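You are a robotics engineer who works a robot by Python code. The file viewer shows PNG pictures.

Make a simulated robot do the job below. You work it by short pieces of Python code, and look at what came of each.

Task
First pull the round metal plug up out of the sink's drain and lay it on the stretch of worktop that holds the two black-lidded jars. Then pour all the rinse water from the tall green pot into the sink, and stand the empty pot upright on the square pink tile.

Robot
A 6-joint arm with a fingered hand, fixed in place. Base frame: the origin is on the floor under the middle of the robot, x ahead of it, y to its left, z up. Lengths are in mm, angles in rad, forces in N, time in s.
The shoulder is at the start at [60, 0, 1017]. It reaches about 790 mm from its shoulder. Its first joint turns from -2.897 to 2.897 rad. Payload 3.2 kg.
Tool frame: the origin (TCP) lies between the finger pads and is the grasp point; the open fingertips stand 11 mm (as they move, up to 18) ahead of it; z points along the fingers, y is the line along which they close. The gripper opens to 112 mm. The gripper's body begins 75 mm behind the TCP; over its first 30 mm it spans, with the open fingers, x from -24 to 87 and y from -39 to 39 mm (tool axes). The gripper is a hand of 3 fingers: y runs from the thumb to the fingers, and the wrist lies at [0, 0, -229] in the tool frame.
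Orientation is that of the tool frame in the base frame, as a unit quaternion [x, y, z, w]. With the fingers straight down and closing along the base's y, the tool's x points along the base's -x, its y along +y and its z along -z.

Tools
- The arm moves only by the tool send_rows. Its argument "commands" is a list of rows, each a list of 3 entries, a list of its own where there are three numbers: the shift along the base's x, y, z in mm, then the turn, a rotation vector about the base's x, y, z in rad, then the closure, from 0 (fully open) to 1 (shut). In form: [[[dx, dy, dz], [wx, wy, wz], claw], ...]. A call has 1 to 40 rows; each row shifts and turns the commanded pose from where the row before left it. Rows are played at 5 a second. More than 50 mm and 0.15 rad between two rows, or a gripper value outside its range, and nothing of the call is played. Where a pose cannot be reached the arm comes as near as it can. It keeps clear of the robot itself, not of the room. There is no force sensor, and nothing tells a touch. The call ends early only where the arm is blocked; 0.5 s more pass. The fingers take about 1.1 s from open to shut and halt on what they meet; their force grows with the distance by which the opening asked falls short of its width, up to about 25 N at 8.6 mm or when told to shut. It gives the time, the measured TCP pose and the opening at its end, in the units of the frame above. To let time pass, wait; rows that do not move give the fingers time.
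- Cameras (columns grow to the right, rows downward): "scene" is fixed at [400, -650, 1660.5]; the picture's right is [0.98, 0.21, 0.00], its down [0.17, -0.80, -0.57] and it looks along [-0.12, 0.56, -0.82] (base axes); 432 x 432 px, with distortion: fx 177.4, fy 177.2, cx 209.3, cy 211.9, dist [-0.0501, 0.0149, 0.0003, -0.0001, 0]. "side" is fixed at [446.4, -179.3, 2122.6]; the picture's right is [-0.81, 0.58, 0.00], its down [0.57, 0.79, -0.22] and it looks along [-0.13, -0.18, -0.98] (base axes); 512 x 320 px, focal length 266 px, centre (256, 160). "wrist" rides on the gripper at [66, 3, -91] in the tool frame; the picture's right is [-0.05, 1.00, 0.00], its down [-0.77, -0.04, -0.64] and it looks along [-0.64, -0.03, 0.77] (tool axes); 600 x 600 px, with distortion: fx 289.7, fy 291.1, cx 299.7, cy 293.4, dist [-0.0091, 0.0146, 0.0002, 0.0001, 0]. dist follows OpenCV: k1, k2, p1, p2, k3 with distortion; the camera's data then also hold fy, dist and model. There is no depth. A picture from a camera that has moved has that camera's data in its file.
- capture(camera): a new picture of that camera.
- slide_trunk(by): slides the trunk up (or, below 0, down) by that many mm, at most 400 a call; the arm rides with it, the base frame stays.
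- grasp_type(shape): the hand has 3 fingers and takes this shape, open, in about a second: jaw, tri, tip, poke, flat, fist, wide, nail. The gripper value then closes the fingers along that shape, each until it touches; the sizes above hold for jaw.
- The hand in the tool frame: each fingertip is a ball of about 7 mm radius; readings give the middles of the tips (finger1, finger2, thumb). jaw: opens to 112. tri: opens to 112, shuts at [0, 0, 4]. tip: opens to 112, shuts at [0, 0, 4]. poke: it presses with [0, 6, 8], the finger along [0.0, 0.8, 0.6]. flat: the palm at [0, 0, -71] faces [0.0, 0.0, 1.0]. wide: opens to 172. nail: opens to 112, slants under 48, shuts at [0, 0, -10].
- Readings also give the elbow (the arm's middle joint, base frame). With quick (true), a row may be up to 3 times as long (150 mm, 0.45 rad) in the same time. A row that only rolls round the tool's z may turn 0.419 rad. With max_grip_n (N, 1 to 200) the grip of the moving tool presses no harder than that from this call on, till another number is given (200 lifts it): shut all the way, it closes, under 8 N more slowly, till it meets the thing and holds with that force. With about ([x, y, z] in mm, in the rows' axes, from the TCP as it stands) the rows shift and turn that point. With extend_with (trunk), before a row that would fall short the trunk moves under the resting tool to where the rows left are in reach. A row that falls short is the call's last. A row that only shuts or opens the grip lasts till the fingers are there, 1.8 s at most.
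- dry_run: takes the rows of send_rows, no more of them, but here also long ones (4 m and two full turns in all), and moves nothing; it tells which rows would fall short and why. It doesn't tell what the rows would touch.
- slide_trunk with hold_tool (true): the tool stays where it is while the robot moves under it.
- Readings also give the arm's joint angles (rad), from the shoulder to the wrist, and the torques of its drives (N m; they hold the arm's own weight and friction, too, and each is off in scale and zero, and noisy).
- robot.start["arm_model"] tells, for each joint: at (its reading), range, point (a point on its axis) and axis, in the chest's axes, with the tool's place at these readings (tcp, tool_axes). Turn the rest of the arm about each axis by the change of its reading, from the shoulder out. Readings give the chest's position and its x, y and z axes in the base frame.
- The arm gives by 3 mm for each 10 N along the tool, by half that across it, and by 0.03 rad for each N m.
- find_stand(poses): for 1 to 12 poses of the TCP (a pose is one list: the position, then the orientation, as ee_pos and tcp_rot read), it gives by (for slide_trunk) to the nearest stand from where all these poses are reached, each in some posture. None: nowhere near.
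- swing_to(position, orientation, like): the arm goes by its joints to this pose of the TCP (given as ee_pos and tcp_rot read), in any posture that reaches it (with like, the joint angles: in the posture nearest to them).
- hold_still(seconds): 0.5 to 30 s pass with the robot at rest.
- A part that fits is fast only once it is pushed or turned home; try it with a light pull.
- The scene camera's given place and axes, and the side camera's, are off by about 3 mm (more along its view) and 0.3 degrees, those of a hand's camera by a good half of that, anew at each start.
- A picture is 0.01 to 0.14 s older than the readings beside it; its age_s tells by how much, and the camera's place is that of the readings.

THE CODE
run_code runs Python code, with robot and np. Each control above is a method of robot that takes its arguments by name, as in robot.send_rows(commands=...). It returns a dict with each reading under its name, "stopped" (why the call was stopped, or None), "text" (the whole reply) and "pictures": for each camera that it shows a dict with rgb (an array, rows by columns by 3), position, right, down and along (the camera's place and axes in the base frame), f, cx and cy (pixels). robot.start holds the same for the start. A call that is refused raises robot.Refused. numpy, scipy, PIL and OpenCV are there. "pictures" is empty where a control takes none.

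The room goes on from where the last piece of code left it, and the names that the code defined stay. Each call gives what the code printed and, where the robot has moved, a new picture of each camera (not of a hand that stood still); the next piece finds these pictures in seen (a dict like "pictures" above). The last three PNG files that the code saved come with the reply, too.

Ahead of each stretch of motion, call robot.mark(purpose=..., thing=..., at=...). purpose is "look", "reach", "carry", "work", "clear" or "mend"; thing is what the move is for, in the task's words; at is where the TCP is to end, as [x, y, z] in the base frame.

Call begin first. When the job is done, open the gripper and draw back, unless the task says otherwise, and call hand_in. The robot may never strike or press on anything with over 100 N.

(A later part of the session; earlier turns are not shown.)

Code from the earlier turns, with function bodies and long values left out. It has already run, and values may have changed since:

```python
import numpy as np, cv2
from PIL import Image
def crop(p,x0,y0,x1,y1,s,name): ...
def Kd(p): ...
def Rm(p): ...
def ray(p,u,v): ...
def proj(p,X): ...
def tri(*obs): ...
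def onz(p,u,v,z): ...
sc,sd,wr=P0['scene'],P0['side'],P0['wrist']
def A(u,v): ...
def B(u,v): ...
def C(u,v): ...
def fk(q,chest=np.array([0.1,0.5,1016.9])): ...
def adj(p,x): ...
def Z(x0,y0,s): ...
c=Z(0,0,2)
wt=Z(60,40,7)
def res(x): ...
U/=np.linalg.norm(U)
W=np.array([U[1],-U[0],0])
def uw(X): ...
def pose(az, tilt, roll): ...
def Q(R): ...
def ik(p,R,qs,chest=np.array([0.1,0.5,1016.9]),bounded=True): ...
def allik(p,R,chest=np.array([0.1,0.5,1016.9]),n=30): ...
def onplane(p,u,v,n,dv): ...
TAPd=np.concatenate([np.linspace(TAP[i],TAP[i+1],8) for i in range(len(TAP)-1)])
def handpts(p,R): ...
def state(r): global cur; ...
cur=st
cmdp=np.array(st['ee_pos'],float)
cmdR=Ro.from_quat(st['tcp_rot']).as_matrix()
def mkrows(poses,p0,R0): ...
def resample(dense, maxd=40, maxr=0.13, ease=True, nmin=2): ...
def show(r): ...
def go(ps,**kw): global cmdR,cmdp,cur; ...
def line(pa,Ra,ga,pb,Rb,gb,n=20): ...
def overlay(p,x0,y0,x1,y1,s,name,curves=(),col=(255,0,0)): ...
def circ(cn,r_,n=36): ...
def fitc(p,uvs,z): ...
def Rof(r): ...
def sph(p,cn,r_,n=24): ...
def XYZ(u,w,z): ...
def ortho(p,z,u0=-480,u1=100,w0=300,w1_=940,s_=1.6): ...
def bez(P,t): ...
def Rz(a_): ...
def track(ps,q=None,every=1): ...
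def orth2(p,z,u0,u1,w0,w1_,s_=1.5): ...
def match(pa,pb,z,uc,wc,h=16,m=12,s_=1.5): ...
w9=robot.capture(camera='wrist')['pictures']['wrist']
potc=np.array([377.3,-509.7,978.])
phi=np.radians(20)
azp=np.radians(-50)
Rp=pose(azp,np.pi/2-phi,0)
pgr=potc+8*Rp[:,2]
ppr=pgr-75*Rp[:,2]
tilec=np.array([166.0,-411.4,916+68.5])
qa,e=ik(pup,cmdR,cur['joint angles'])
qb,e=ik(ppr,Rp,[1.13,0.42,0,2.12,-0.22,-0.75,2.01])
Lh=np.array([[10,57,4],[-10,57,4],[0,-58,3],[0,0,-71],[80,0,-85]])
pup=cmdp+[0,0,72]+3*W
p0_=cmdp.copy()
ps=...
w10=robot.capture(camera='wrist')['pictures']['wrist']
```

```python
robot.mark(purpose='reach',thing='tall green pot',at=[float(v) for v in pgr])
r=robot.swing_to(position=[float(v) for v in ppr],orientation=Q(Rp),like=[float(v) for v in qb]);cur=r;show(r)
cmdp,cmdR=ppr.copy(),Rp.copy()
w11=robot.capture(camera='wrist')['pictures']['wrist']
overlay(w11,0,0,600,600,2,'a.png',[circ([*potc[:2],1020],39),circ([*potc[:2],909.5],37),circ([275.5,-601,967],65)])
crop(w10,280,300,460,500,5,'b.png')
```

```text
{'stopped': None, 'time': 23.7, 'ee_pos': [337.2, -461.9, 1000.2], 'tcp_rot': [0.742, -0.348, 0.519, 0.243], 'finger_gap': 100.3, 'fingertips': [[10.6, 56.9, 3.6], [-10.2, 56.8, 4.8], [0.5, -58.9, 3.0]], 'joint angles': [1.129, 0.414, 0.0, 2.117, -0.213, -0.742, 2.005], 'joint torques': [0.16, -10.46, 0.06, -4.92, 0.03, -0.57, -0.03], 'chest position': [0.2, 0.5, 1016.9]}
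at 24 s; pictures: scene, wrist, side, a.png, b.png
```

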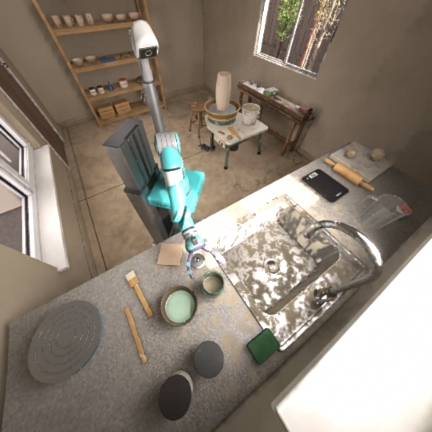

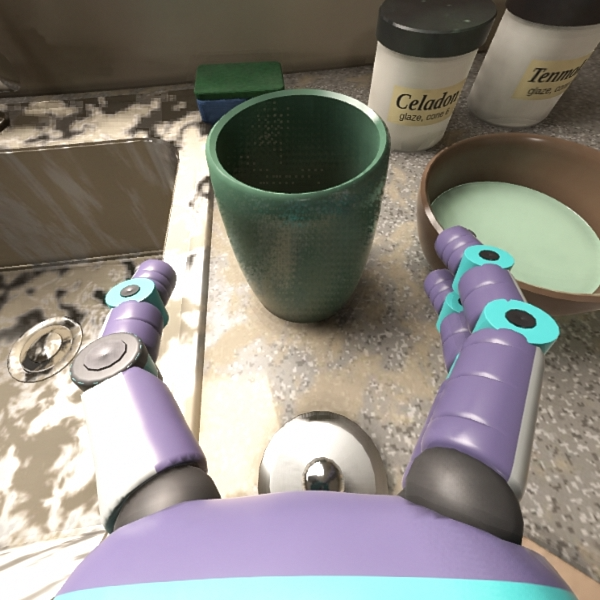

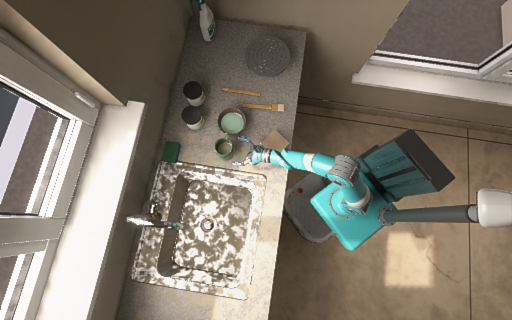

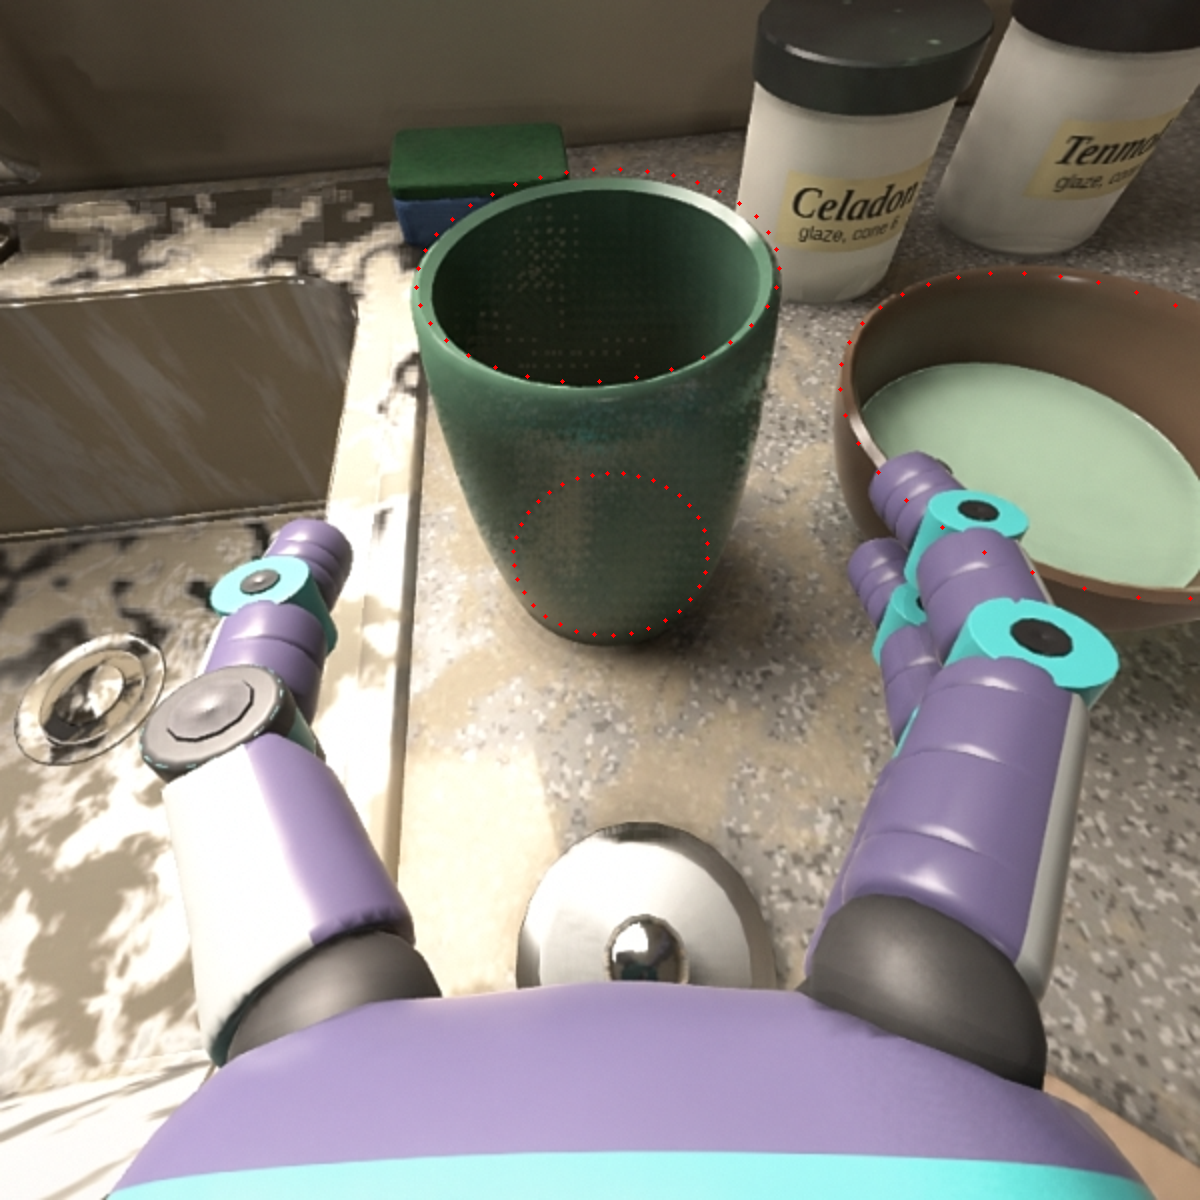

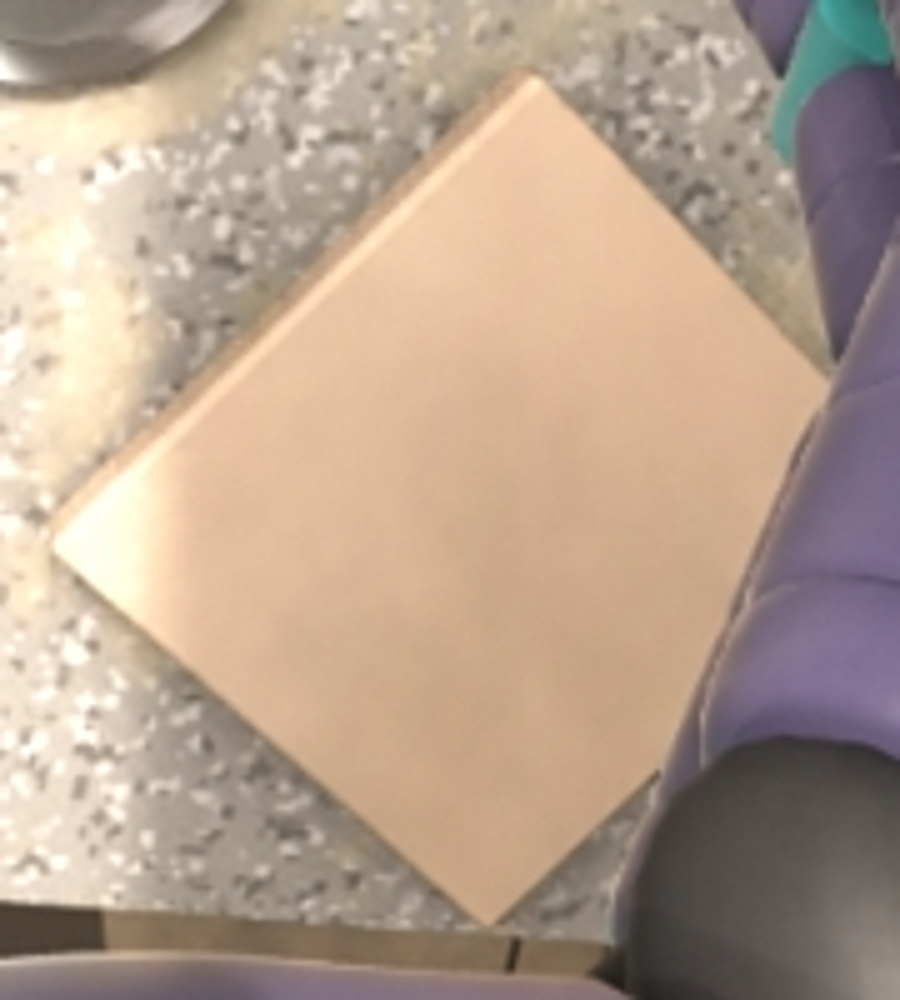

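```python
def sil(p,uv,cn):
    o,r_=ray(p,*uv);t=((cn-o[:2])@r_[:2])/(r_[:2]@r_[:2]);X=o+t*r_
    return round(float(np.linalg.norm(X[:2]-cn)),1),round(float(X[2]))
print('L',[sil(w11,c(*uv),potc[:2]) for uv in [(412,300),(422,370),(440,440),(468,515),(497,570),(520,605)]])
print('R',[sil(w11,c(*uv),potc[:2]) for uv in [(778,300),(772,370),(760,440),(742,510),(720,570)]])
for z in (1014,1017,1020):print(z,fitc(w11,[c(*uv) for uv in [(412,295),(470,212),(600,176),(720,205),(778,285),(740,350),(590,398),(470,368)]],z))
z8=Z(280,300,5)
T=[tri((w10,*z8(490,922)),(wr,*wt(682,134)))[0],tri((w10,*z8(55,552)),(wr,*wt(955,805)))[0],tri((w10,*z8(540,78)),(wr,*wt(482,924)))[0],tri((w9,559,467),(wr,*wt(117,295)))[0]]
print(np.array(T),np.mean(T,0))
```

```text
L [(40.3, 1021), (43.3, 1006), (45.1, 985), (45.4, 954), (42.8, 920), (39.1, 890)]
R [(40.0, 1016), (42.4, 1000), (43.9, 978), (44.1, 949), (42.2, 912)]
1014 (array([ 381.8, -513.8]), np.float64(83.9), np.float64(0.65))
1017 (array([ 378.5, -510. ]), np.float64(80.7), np.float64(0.62))
1020 (array([ 375.2, -506.2]), np.float64(77.5), np.float64(0.6))
[[ 107.6 -370.4  918.1]
 [ 204.1 -354.1  919.5]
 [ 220.6 -450.6  919.9]
 [ 124.1 -466.9  919.6]] [ 164.1  -410.5   919.27]
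at 24 s; pictures: none, as the robot has not moved
```

```python
rim=circ([275.5,-601,966],66,360)
for zc in (975,980,984):
  for gap in (104,108,112):
    pc_=np.array([377.8,-509.5,zc]);pg_=pc_+8*Rp[:,2];h=gap/2+7
    Lf=np.concatenate([np.linspace([-10,h,4],[-10,h-3,-15],6),np.linspace([-10,h-3,-15],[-10,45,-44],6)])
    d=min(np.linalg.norm((pg_-s_*Rp[:,2]+Lf@Rp.T)[:,None]-rim[None],axis=2).min() for s_ in np.linspace(0,75,16))
    print(zc,gap,round(d-8,1))
```

```text
975 104 4.5
975 108 2.5
975 112 0.5
980 104 4.3
980 108 2.3
980 112 0.3
984 104 5.1
984 108 3.2
984 112 1.4
at 24 s; pictures: none, as the robot has not moved
```

```python
left=-Rp[:,1]
potc=np.array([377.8,-509.7,983.])+2.0*left
pgr=potc+8*Rp[:,2]+[0,0,0.8]
robot.mark(purpose='reach',thing='tall green pot',at=[float(v) for v in pgr])
p0_=cmdp.copy();pe=pgr+2.0*left
ps=[(p0_+(pe-p0_)*f+left*min(1,3*f)*(1-f)*3.5+np.array([0,0,1])*6*f*(1-f),Rp,.052) for f in (0.1,0.3,0.55,0.78,0.93,1)]
r=go(ps,max_grip_n=200)
w12=robot.capture(camera='wrist')['pictures']['wrist']
crop(w12,0,0,600,600,2,'a.png')
```

```text
{'stopped': None, 'time': 25.1, 'ee_pos': [384.8, -512.9, 980.9], 'tcp_rot': [0.743, -0.347, 0.518, 0.243], 'finger_gap': 105.0, 'fingertips': [[10.1, 60.4, 4.1], [-9.5, 59.5, 4.8], [-0.2, -60.9, 3.3]], 'joint angles': [1.077, 0.625, 0.0, 1.812, -0.213, -0.625, 1.983], 'joint torques': [0.2, -13.97, 0.01, -4.8, 0.17, -0.56, -0.09], 'chest position': [0.2, 0.3, 1016.9]}
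err [-0.9  -0.01 -0.16] [ 0.09  0.19 -0.13]
at 25 s; pictures: scene, wrist, side, a.png
```

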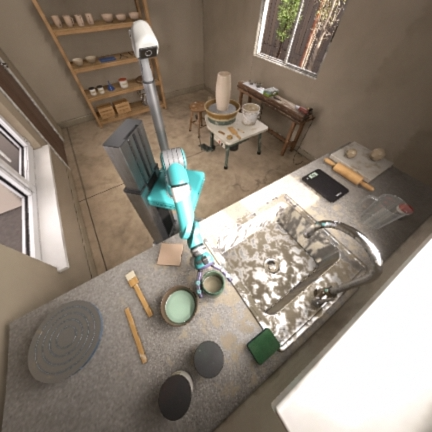

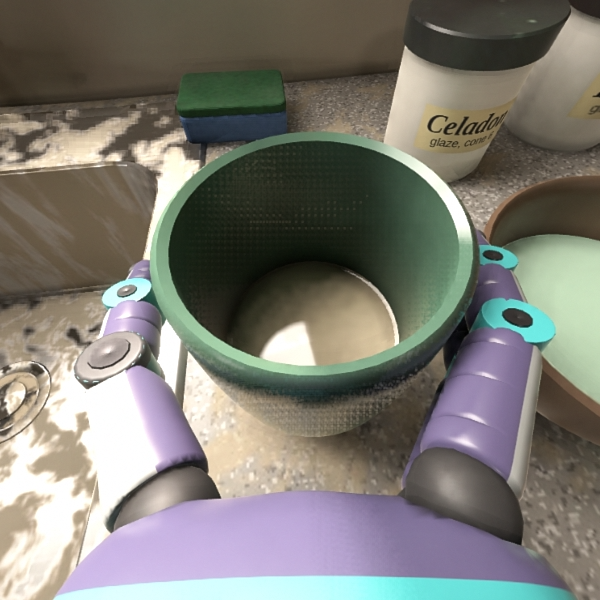

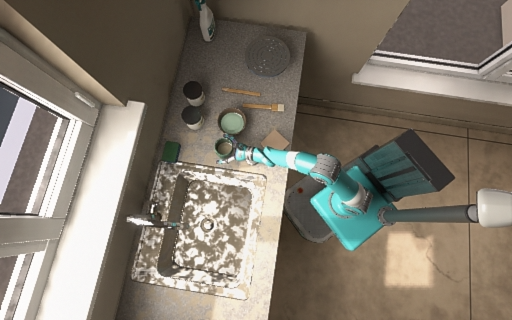

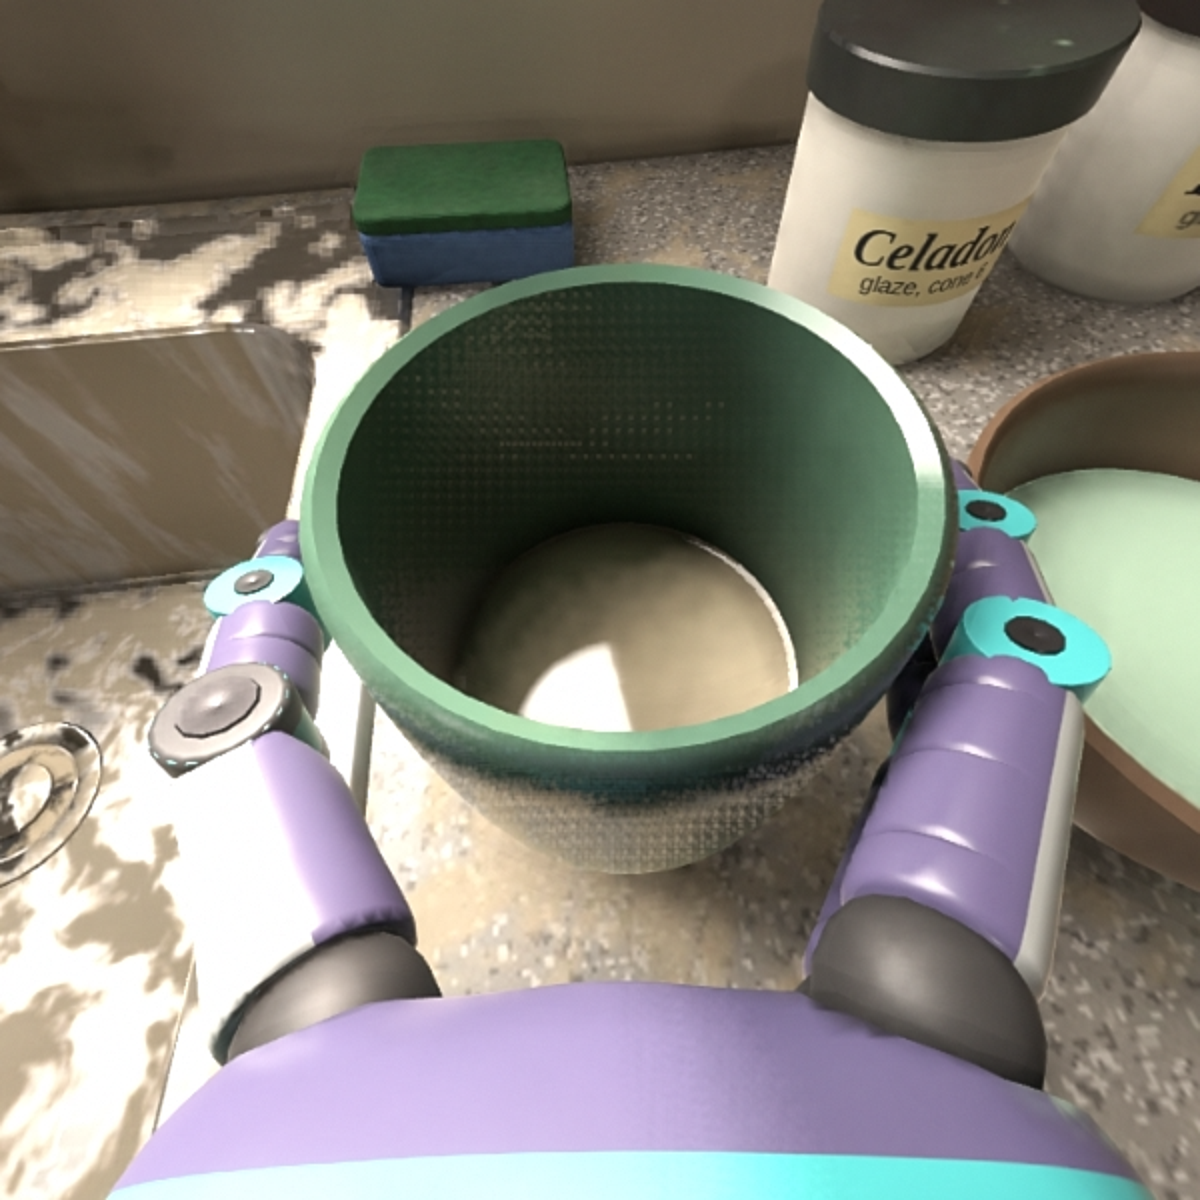

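```python
rimuv=[c(*uv) for uv in [(303,535),(345,405),(470,300),(620,264),(780,292),(910,390),(955,510),(900,650),(770,728),(620,752),(470,718),(350,632)]]
for z in (1014,1017,1020):
    f_=fitc(w12,rimuv,z);print(z,f_,Rof(cur).T@(np.array([*f_[0],983])-cur['ee_pos']))
for z in (935,945,955,965,975):print('water',z,fitc(w12,[c(*uv) for uv in [(620,523),(700,540),(770,595),(797,680),(530,550),(470,615),(455,670)]],z))
```

```text
1014 (array([ 378.7, -513. ]), np.float64(86.1), np.float64(0.5)) [ 0.64  4.75 -4.32]
1017 (array([ 376.9, -510.7]), np.float64(81.8), np.float64(0.49)) [-0.37  4.66 -7.06]
1020 (array([ 375.1, -508.4]), np.float64(77.5), np.float64(0.47)) [-1.37  4.56 -9.8 ]
water 935 (array([ 379.7, -513.6]), np.float64(87.8), np.float64(0.19))
water 945 (array([ 377.1, -510.3]), np.float64(81.5), np.float64(0.17))
water 955 (array([ 374.3, -506.9]), np.float64(75.3), np.float64(0.17))
water 965 (array([ 371.7, -503.7]), np.float64(68.8), np.float64(0.15))
water 975 (array([ 369. , -500.3]), np.float64(62.6), np.float64(0.15))
at 25 s; pictures: none, as the robot has not moved
```

```python
p_=cmdp+2.8*cmdR[:,1]
robot.mark(purpose='reach',thing='tall green pot',at=[float(v) for v in p_])
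r=go([(p_,cmdR,.11),(p_,cmdR,.18),(p_,cmdR,1.0)])
w13=robot.capture(camera='wrist')['pictures']['wrist']
crop(w13,0,0,600,600,2,'a.png')
```

```text
{'stopped': None, 'time': 27.6, 'ee_pos': [383.9, -515.8, 979.8], 'tcp_rot': [0.742, -0.347, 0.519, 0.244], 'finger_gap': 71.9, 'fingertips': [[10.4, 40.3, 4.3], [-10.4, 45.8, 5.4], [0.0, -43.1, 3.5]], 'joint angles': [1.08, 0.628, 0.0, 1.806, -0.222, -0.625, 1.99], 'joint torques': [0.36, -13.83, 0.01, -4.19, 0.21, -0.34, -0.08], 'chest position': [0.3, 0.4, 1016.9]}
err [ 0.35 -1.11 -1.26] [-0.07  0.09 -0.2 ]
at 28 s; pictures: scene, wrist, side, a.png
```

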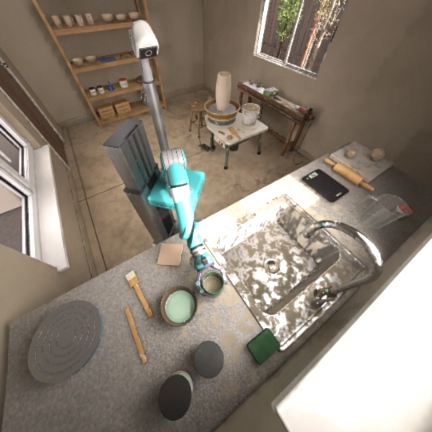

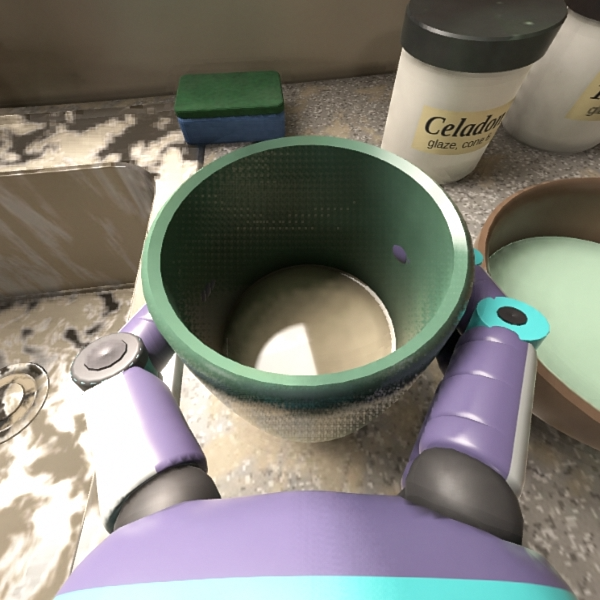

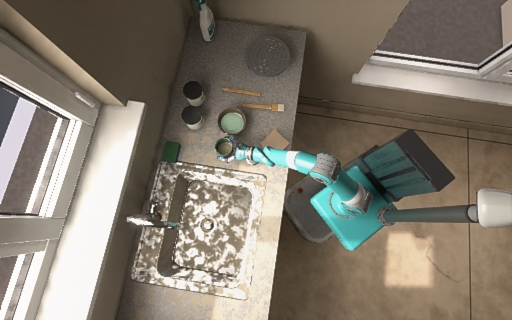

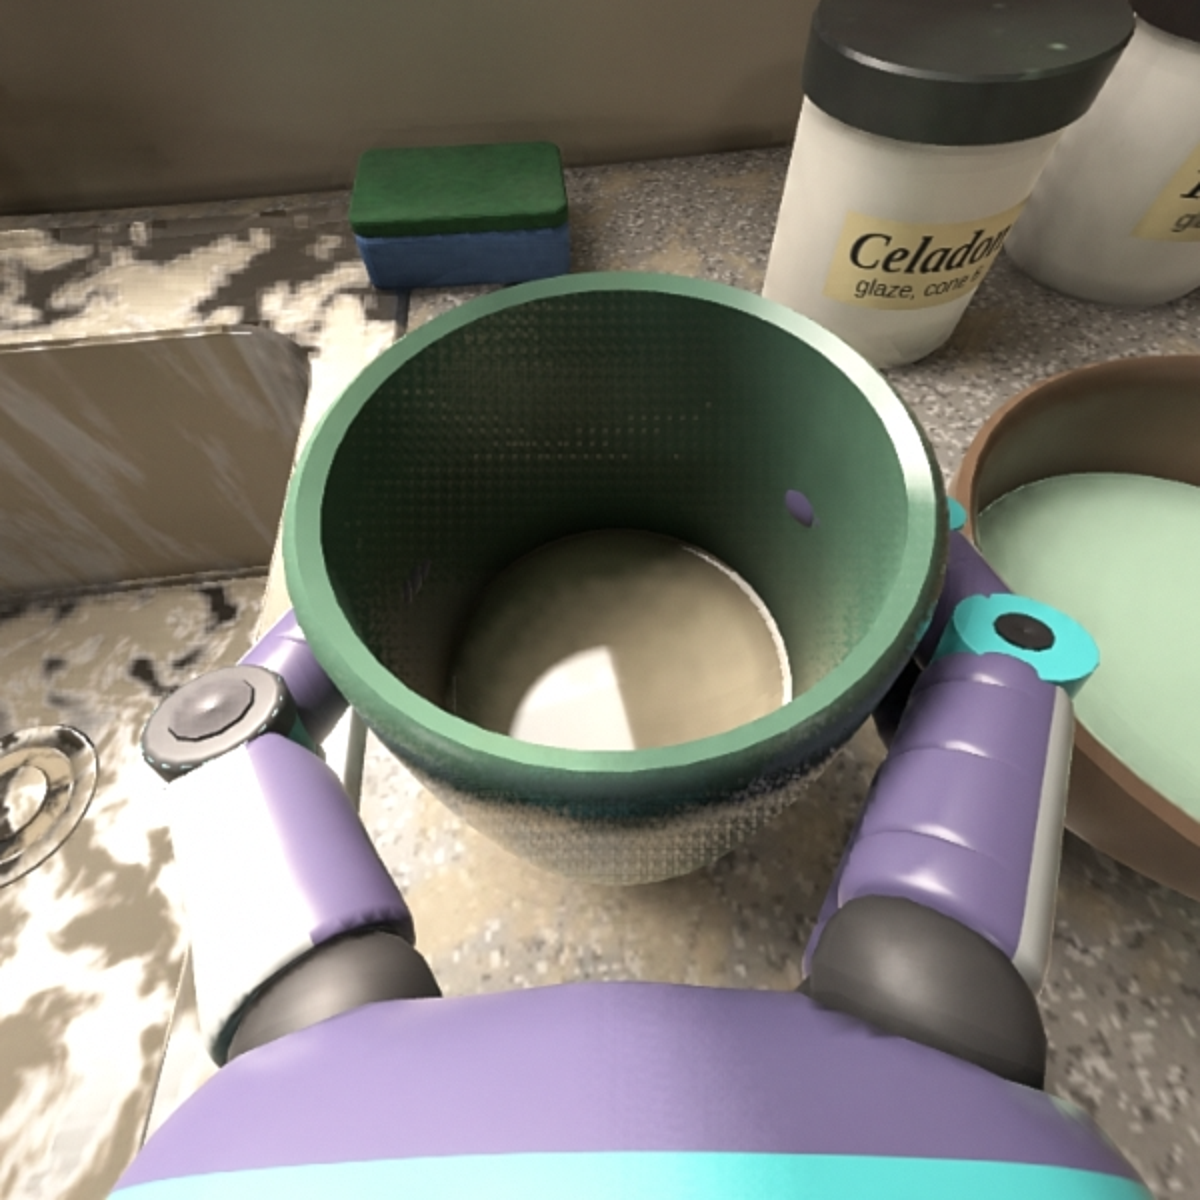

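```python
pgrasp=np.array(cur['ee_pos']);Rgrasp=Rof(cur);cmd_grasp=cmdp.copy()
p_=cmdp+[0,0,36]
robot.mark(purpose='carry',thing='tall green pot',at=[float(v) for v in XYZ(185,640,930)])
r=go([(cmdp+[0,0,dz]+U*du,cmdR,1.0) for dz,du in ((4,0),(13,0),(25,2),(34,6))])
w14=robot.capture(camera='wrist')['pictures']['wrist']
ims=[p['rgb'] for p in (w13,w14)]
Image.fromarray(np.hstack(ims)).save('a.png')
```

```text
{'stopped': None, 'time': 28.9, 'ee_pos': [388.0, -511.9, 1014.1], 'tcp_rot': [0.742, -0.347, 0.519, 0.244], 'finger_gap': 71.4, 'fingertips': [[10.4, 40.3, 4.3], [-10.4, 45.8, 5.4], [0.0, -43.1, 3.5]], 'joint angles': [1.066, 0.55, 0.0, 1.794, -0.286, -0.524, 2.018], 'joint torques': [0.15, -16.68, -0.01, -9.07, 0.27, -1.39, -0.07], 'chest position': [0.4, -0.0, 1016.9]}
err [ 0.2  -1.45 -0.96] [-0.07  0.09 -0.2 ]
at 29 s; pictures: scene, wrist, side, a.png
```

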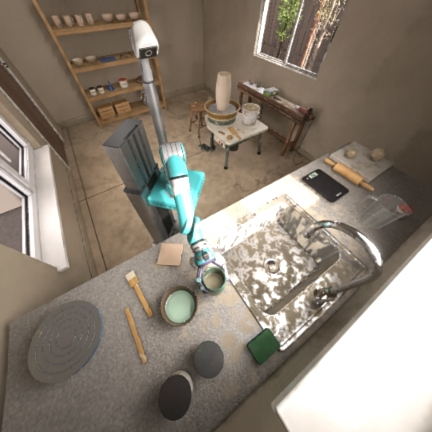

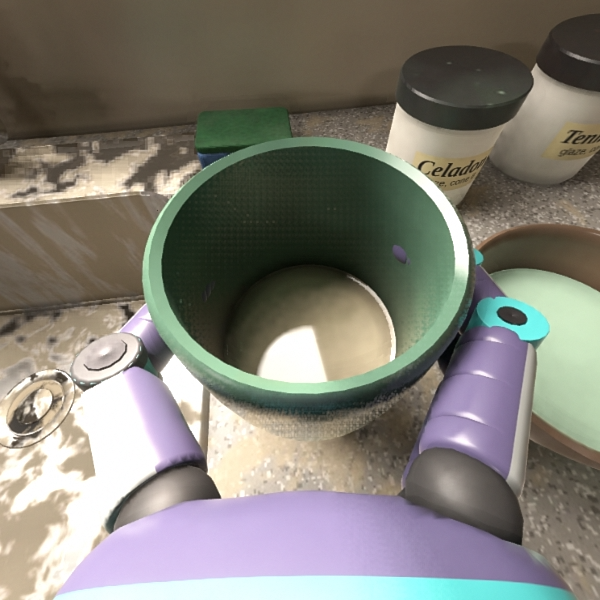

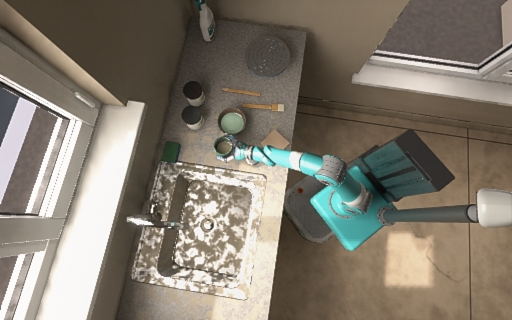

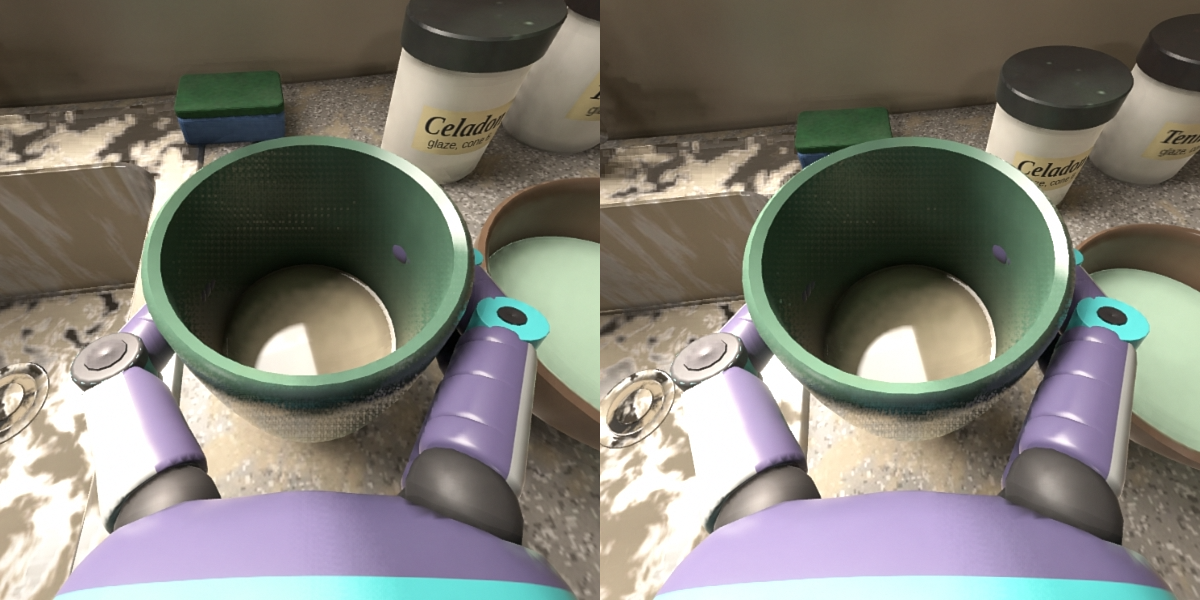

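```python
a_t=Rgrasp.T@np.array([0,0,1.])            # pot axis in tool frame
rim_t=Rgrasp.T@(np.array([377.8,-509.2,1017.3])-pgrasp)
base_t=rim_t-107.8*a_t
e1=np.cross(a_t,[0,1,0]);e1/=np.linalg.norm(e1);e2=np.cross(a_t,e1)
th=np.linspace(0,2*np.pi,24,endpoint=False);ring=np.outer(np.cos(th),e1)+np.outer(np.sin(th),e2)
POT=np.concatenate([base_t+a_t*h+ring*r_ for h,r_ in ((0,40),(30,44),(60,45),(90,43),(108,41))])
def cyl(z,r_): return np.c_[r_*np.cos(th),r_*np.sin(th),0*th+z]
HAND=np.concatenate([cyl(-80,40),cyl(-120,42),cyl(-160,42),cyl(-200,46),cyl(-229,48),cyl(-260,42),[[88,15,-78],[88,-15,-78],[88,15,-105],[88,-15,-105],[0,62,-45],[0,-62,-45],[20,58,-15],[-20,58,-15]]])
def clear(X):
    # distance of points to the worktop/basin walls
    u=X@U;w=X@W;z=X[:,2]
    inside=np.minimum.reduce([u-35,470-u,w-470,815-w])
    d=np.where(inside>0,np.where(z>912,np.hypot(inside,z-912),np.minimum(inside,z-742)),z-912)
    d=np.where(w<325,np.hypot(325-w,np.maximum(z-912,0)),d)
    return d.min()
def lip_of(R):
    a_=R@a_t;dn=np.array([0,0,-1.])+a_*a_[2];dn/=np.linalg.norm(dn);return R@rim_t+38*dn
def tilt_of(R): return np.degrees(np.arccos((R@a_t)[2]))
azs=np.radians(-42)
def Rpour(rho): return pose(azs,np.pi/2-np.radians(21),-np.radians(rho))
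LIP=XYZ(215,635,0)
def ppour(rho):
    R=Rpour(rho);l=lip_of(R);p=LIP-l;p[2]=932-6*np.clip((rho-50)/50,0,1);return p
rho0=48
p1=ppour(rho0);p0_=cmdp.copy()
ctrl=[p0_,p0_+U*70+[0,0,12],XYZ(150,640,1040),p1]
sm=lambda x:(lambda y:y*y*(3-2*y))(np.clip(x,0,1))
dense=[]
for t in np.linspace(0,1,101):
    f=np.clip((t-.5)/.5,0,1)**1.6
    dense.append((bez(ctrl,t),pose(azp+(azs-azp)*t,np.pi/2-np.radians(20+t),-np.radians(rho0*f)),1.0))
ps1=resample(dense,28,.12)
rhos=[53,58,63,67.5,72,76.5,81,85.5,90,95,100,106,112,119,126,132,136]
ps2=[(ppour(r_),Rpour(r_),1.0) for r_ in rhos]
for p,R,g in ps1+ps2:
    print(uw(p),'tilt',round(tilt_of(R)),'lip',uw(p+lip_of(R)) if tilt_of(R)>3 else '', 'pot',clear(p+POT@R.T).round(),'hand',clear(p+HAND@R.T).round(),'tap',np.linalg.norm((p+np.r_[POT,HAND]@R.T)[:,None]-TAPd[None],axis=2).min().round())
q_=track(ps1+ps2,every=4)
print(len(ps1),len(ps2),robot.dry_run(commands=mkrows(ps1+ps2,cmdp,cmdR))['text'])
```

```text
[ -76.9  635.3 1016.5] tilt 0 lip  pot 34.0 hand 91.0 tap 291.0
[ -57.9  635.5 1019.1] tilt 0 lip  pot 37.0 hand 93.0 tap 273.0
[ -32.3  635.9 1021.5] tilt 0 lip  pot 39.0 hand 96.0 tap 251.0
[  -6.7  636.6 1022.8] tilt 0 lip  pot 40.0 hand 97.0 tap 228.0
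[  19.   637.4 1022.6] tilt 0 lip  pot 40.0 hand 97.0 tap 207.0
[  44.5  638.5 1020.7] tilt 0 lip  pot 38.0 hand 95.0 tap 184.0
[  69.9  639.8 1016.7] tilt 1 lip  pot 35.0 hand 92.0 tap 162.0
[  94.6  641.5 1010. ] tilt 4 lip [ 134.1  637.9 1044.8] pot 34.0 hand 89.0 tap 143.0
[ 115.9  643.4 1000.8] tilt 10 lip [ 158.6  635.7 1031.5] pot 39.0 hand 88.0 tap 130.0
[131.2 645.1 991. ] tilt 15 lip [ 176.3  635.2 1017.4] pot 44.0 hand 89.0 tap 123.0
[142.7 646.7 980.6] tilt 21 lip [ 189.8  635.  1002.4] pot 47.0 hand 87.0 tap 115.0
[151.5 648.3 969.7] tilt 27 lip [199.9 634.9 986.6] pot 49.0 hand 77.0 tap 114.0
[158.  649.9 958.1] tilt 33 lip [207.3 634.9 970.1] pot 50.0 hand 66.0 tap 115.0
[162.5 651.5 946. ] tilt 38 lip [212.2 634.9 952.9] pot 50.0 hand 55.0 tap 119.0
[164.8 652.7 936.5] tilt 43 lip [214.4 635.  939.7] pot 50.0 hand 46.0 tap 125.0
[165.6 653.3 932. ] tilt 45 lip [215.  635.  933.4] pot 50.0 hand 43.0 tap 128.0
[166.1 654.2 931.6] tilt 49 lip [215.  635.  928.9] pot 49.0 hand 43.0 tap 131.0
[167.  655.1 931. ] tilt 54 lip [215.  635.  924.3] pot 50.0 hand 43.0 tap 135.0
[168.2 655.9 930.4] tilt 59 lip [215.  635.  919.7] pot 51.0 hand 43.0 tap 140.0
[169.5 656.5 929.9] tilt 63 lip [215.  635.  915.7] pot 52.0 hand 43.0 tap 145.0
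[171.1 657.  929.4] tilt 67 lip [215.  635.  911.8] pot 54.0 hand 42.0 tap 147.0
[172.9 657.5 928.8] tilt 71 lip [215.  635.  908.1] pot 56.0 hand 42.0 tap 145.0
[174.9 657.8 928.3] tilt 75 lip [215.  635.  904.4] pot 58.0 hand 42.0 tap 142.0
[177.1 658.  927.7] tilt 79 lip [215.  635.  900.9] pot 60.0 hand 41.0 tap 141.0
[179.5 658.1 927.2] tilt 83 lip [215.  635.  897.6] pot 63.0 hand 41.0 tap 140.0
[182.4 658.1 926.6] tilt 87 lip [215.  635.  894.1] pot 65.0 hand 41.0 tap 139.0
[185.4 657.9 926. ] tilt 92 lip [215.  635.  890.9] pot 67.0 hand 40.0 tap 138.0
[189.2 657.4 926. ] tilt 97 lip [215.  635.  888.1] pot 71.0 hand 40.0 tap 136.0
[193.  656.7 926. ] tilt 102 lip [215.  635.  885.6] pot 76.0 hand 39.0 tap 135.0
[197.6 655.5 926. ] tilt 108 lip [215.  635.  883.3] pot 82.0 hand 39.0 tap 136.0
[202.  653.8 926. ] tilt 113 lip [215.  635.  881.4] pot 89.0 hand 38.0 tap 135.0
[205.5 652.2 926. ] tilt 118 lip [215.  635.  880.2] pot 97.0 hand 37.0 tap 136.0
[207.7 650.9 926. ] tilt 120 lip [215.  635.  879.6] pot 102.0 hand 36.0 tap 133.0
0 [ -76.9  635.3 1016.5] [ 1.05  0.54  1.8  -0.27 -0.52  2.01] dq 0.01 e 0.0 wrist [ -59.7  420.9 1095. ]
4 [  19.   637.4 1022.6] [ 0.83  0.5   1.85  0.1  -0.49  1.71] dq 0.11 e 0.0 wrist [  26.3  422.9 1102.3]
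8 [ 115.9  643.4 1000.8] [ 0.61  0.57  1.81  0.5  -0.54  1.27] dq 0.14 e 0.0 wrist [ 113.6  429.1 1081.7]
12 [158.  649.9 958.1] [ 0.52  0.7   1.76  0.57 -0.64  0.85] dq 0.09 e 0.0 wrist [ 149.2  436.2 1039.9]
16 [166.1 654.2 931.6] [ 0.51  0.78  1.73  0.55 -0.69  0.59] dq 0.09 e 0.0 wrist [ 154.6  440.7 1013.7]
20 [171.1 657.  929.4] [ 0.5   0.79  1.71  0.57 -0.69  0.24] dq 0.08 e 0.0 wrist [ 159.6  443.5 1011.4]
24 [179.5 658.1 927.2] [ 0.48  0.81  1.69  0.6  -0.68 -0.09] dq 0.08 e 0.0 wrist [ 168.1  444.6 1009.3]
28 [193.  656.7 926. ] [ 0.45  0.82  1.67  0.66 -0.69 -0.51] dq 0.11 e 0.0 wrist [ 181.5  443.2 1008.1]
32 [207.7 650.9 926. ] [ 0.42  0.81  1.68  0.72 -0.7  -0.96] dq 0.07 e 0.0 wrist [ 196.2  437.4 1008.1]
16 17 every row is in reach
fingertips at the last pose, as now bent (base frame): [[639.0, -295.0, 945.0], [638.0, -307.0, 961.0], [580.0, -332.0, 898.0]]
at 29 s; pictures: scene, wrist, side
```

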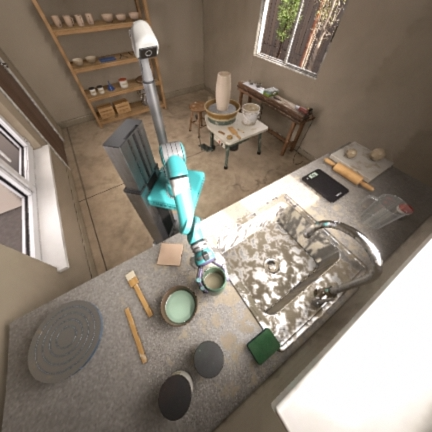

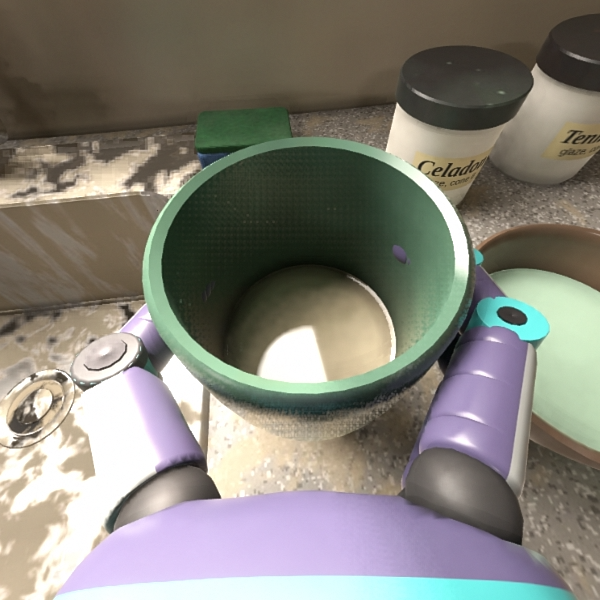

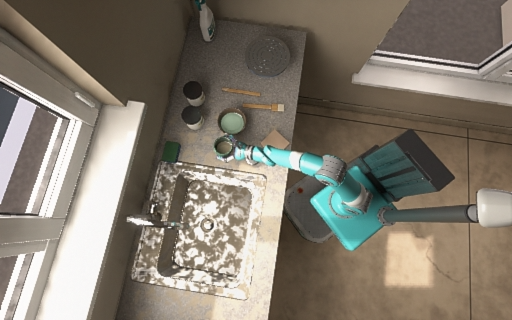

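```python
robot.mark(purpose='carry',thing='tall green pot',at=[float(v) for v in ps1[-1][0]])
r=go(ps1)
```

```text
{'stopped': None, 'time': 32.5, 'ee_pos': [579.1, -346.5, 931.3], 'tcp_rot': [0.824, 0.041, 0.4, 0.4], 'finger_gap': 70.7, 'fingertips': [[10.3, 39.8, 3.5], [-10.4, 45.8, 5.4], [0.0, -43.1, 3.5]], 'joint angles': [0.515, 0.775, 0.0, 1.731, 0.55, -0.684, 0.679], 'joint torques': [0.18, -19.51, -0.07, -7.7, -0.32, -1.42, -0.13], 'chest position': [0.6, 0.2, 1016.9]}
err [ 0.57 -0.82 -0.7 ] [ 0.19 -0.   -0.21]
at 32 s; pictures: scene, wrist, side
```

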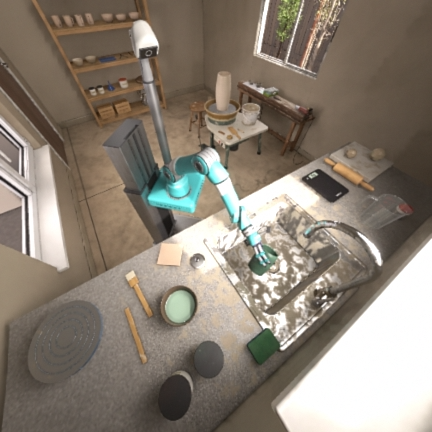

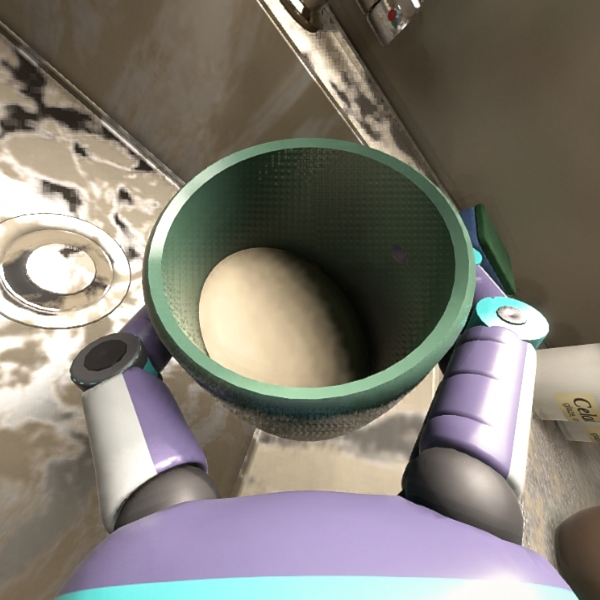

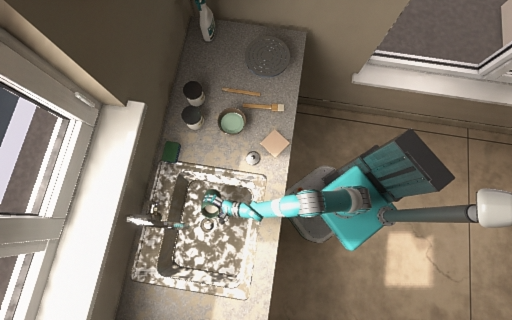

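```python
rhos=[52,57,62,66,69.5,73,76.5,80,83.5,87,90.5,94,98,102,107,113,119,125,131,135,137]
ps2=[(ppour(r_),Rpour(r_),1.0) for r_ in rhos]
ps2+=[ps2[-1]]*5
robot.mark(purpose='work',thing='rinse water from the tall green pot',at=[float(v) for v in ps2[-1][0]])
r=go(ps2)
w15=robot.capture(camera='wrist')['pictures']['wrist'];s15=robot.capture(camera='scene')['pictures']['scene'];d15=robot.capture(camera='side')['pictures']['side']
crop(w15,0,0,600,600,2,'a.png');crop(s15,190,180,380,360,6,'b.png');crop(d15,120,140,290,305,6,'c.png')
```

```text
{'stopped': None, 'time': 38.0, 'ee_pos': [608.3, -313.8, 925.7], 'tcp_rot': [0.557, 0.609, 0.006, 0.564], 'finger_gap': 70.2, 'fingertips': [[10.3, 39.8, 3.5], [-10.3, 45.1, 4.7], [0.0, -43.1, 3.5]], 'joint angles': [0.415, 0.813, 0.0, 1.674, 0.719, -0.693, -0.984], 'joint torques': [-0.13, -18.62, 0.01, -7.19, -0.23, -1.31, -0.14], 'chest position': [0.5, 0.3, 1016.9]}
err [ 1.48 -0.2  -0.3 ] [0.24 0.19 0.14]
at 38 s; pictures: scene, wrist, side, a.png, b.png, c.png
```

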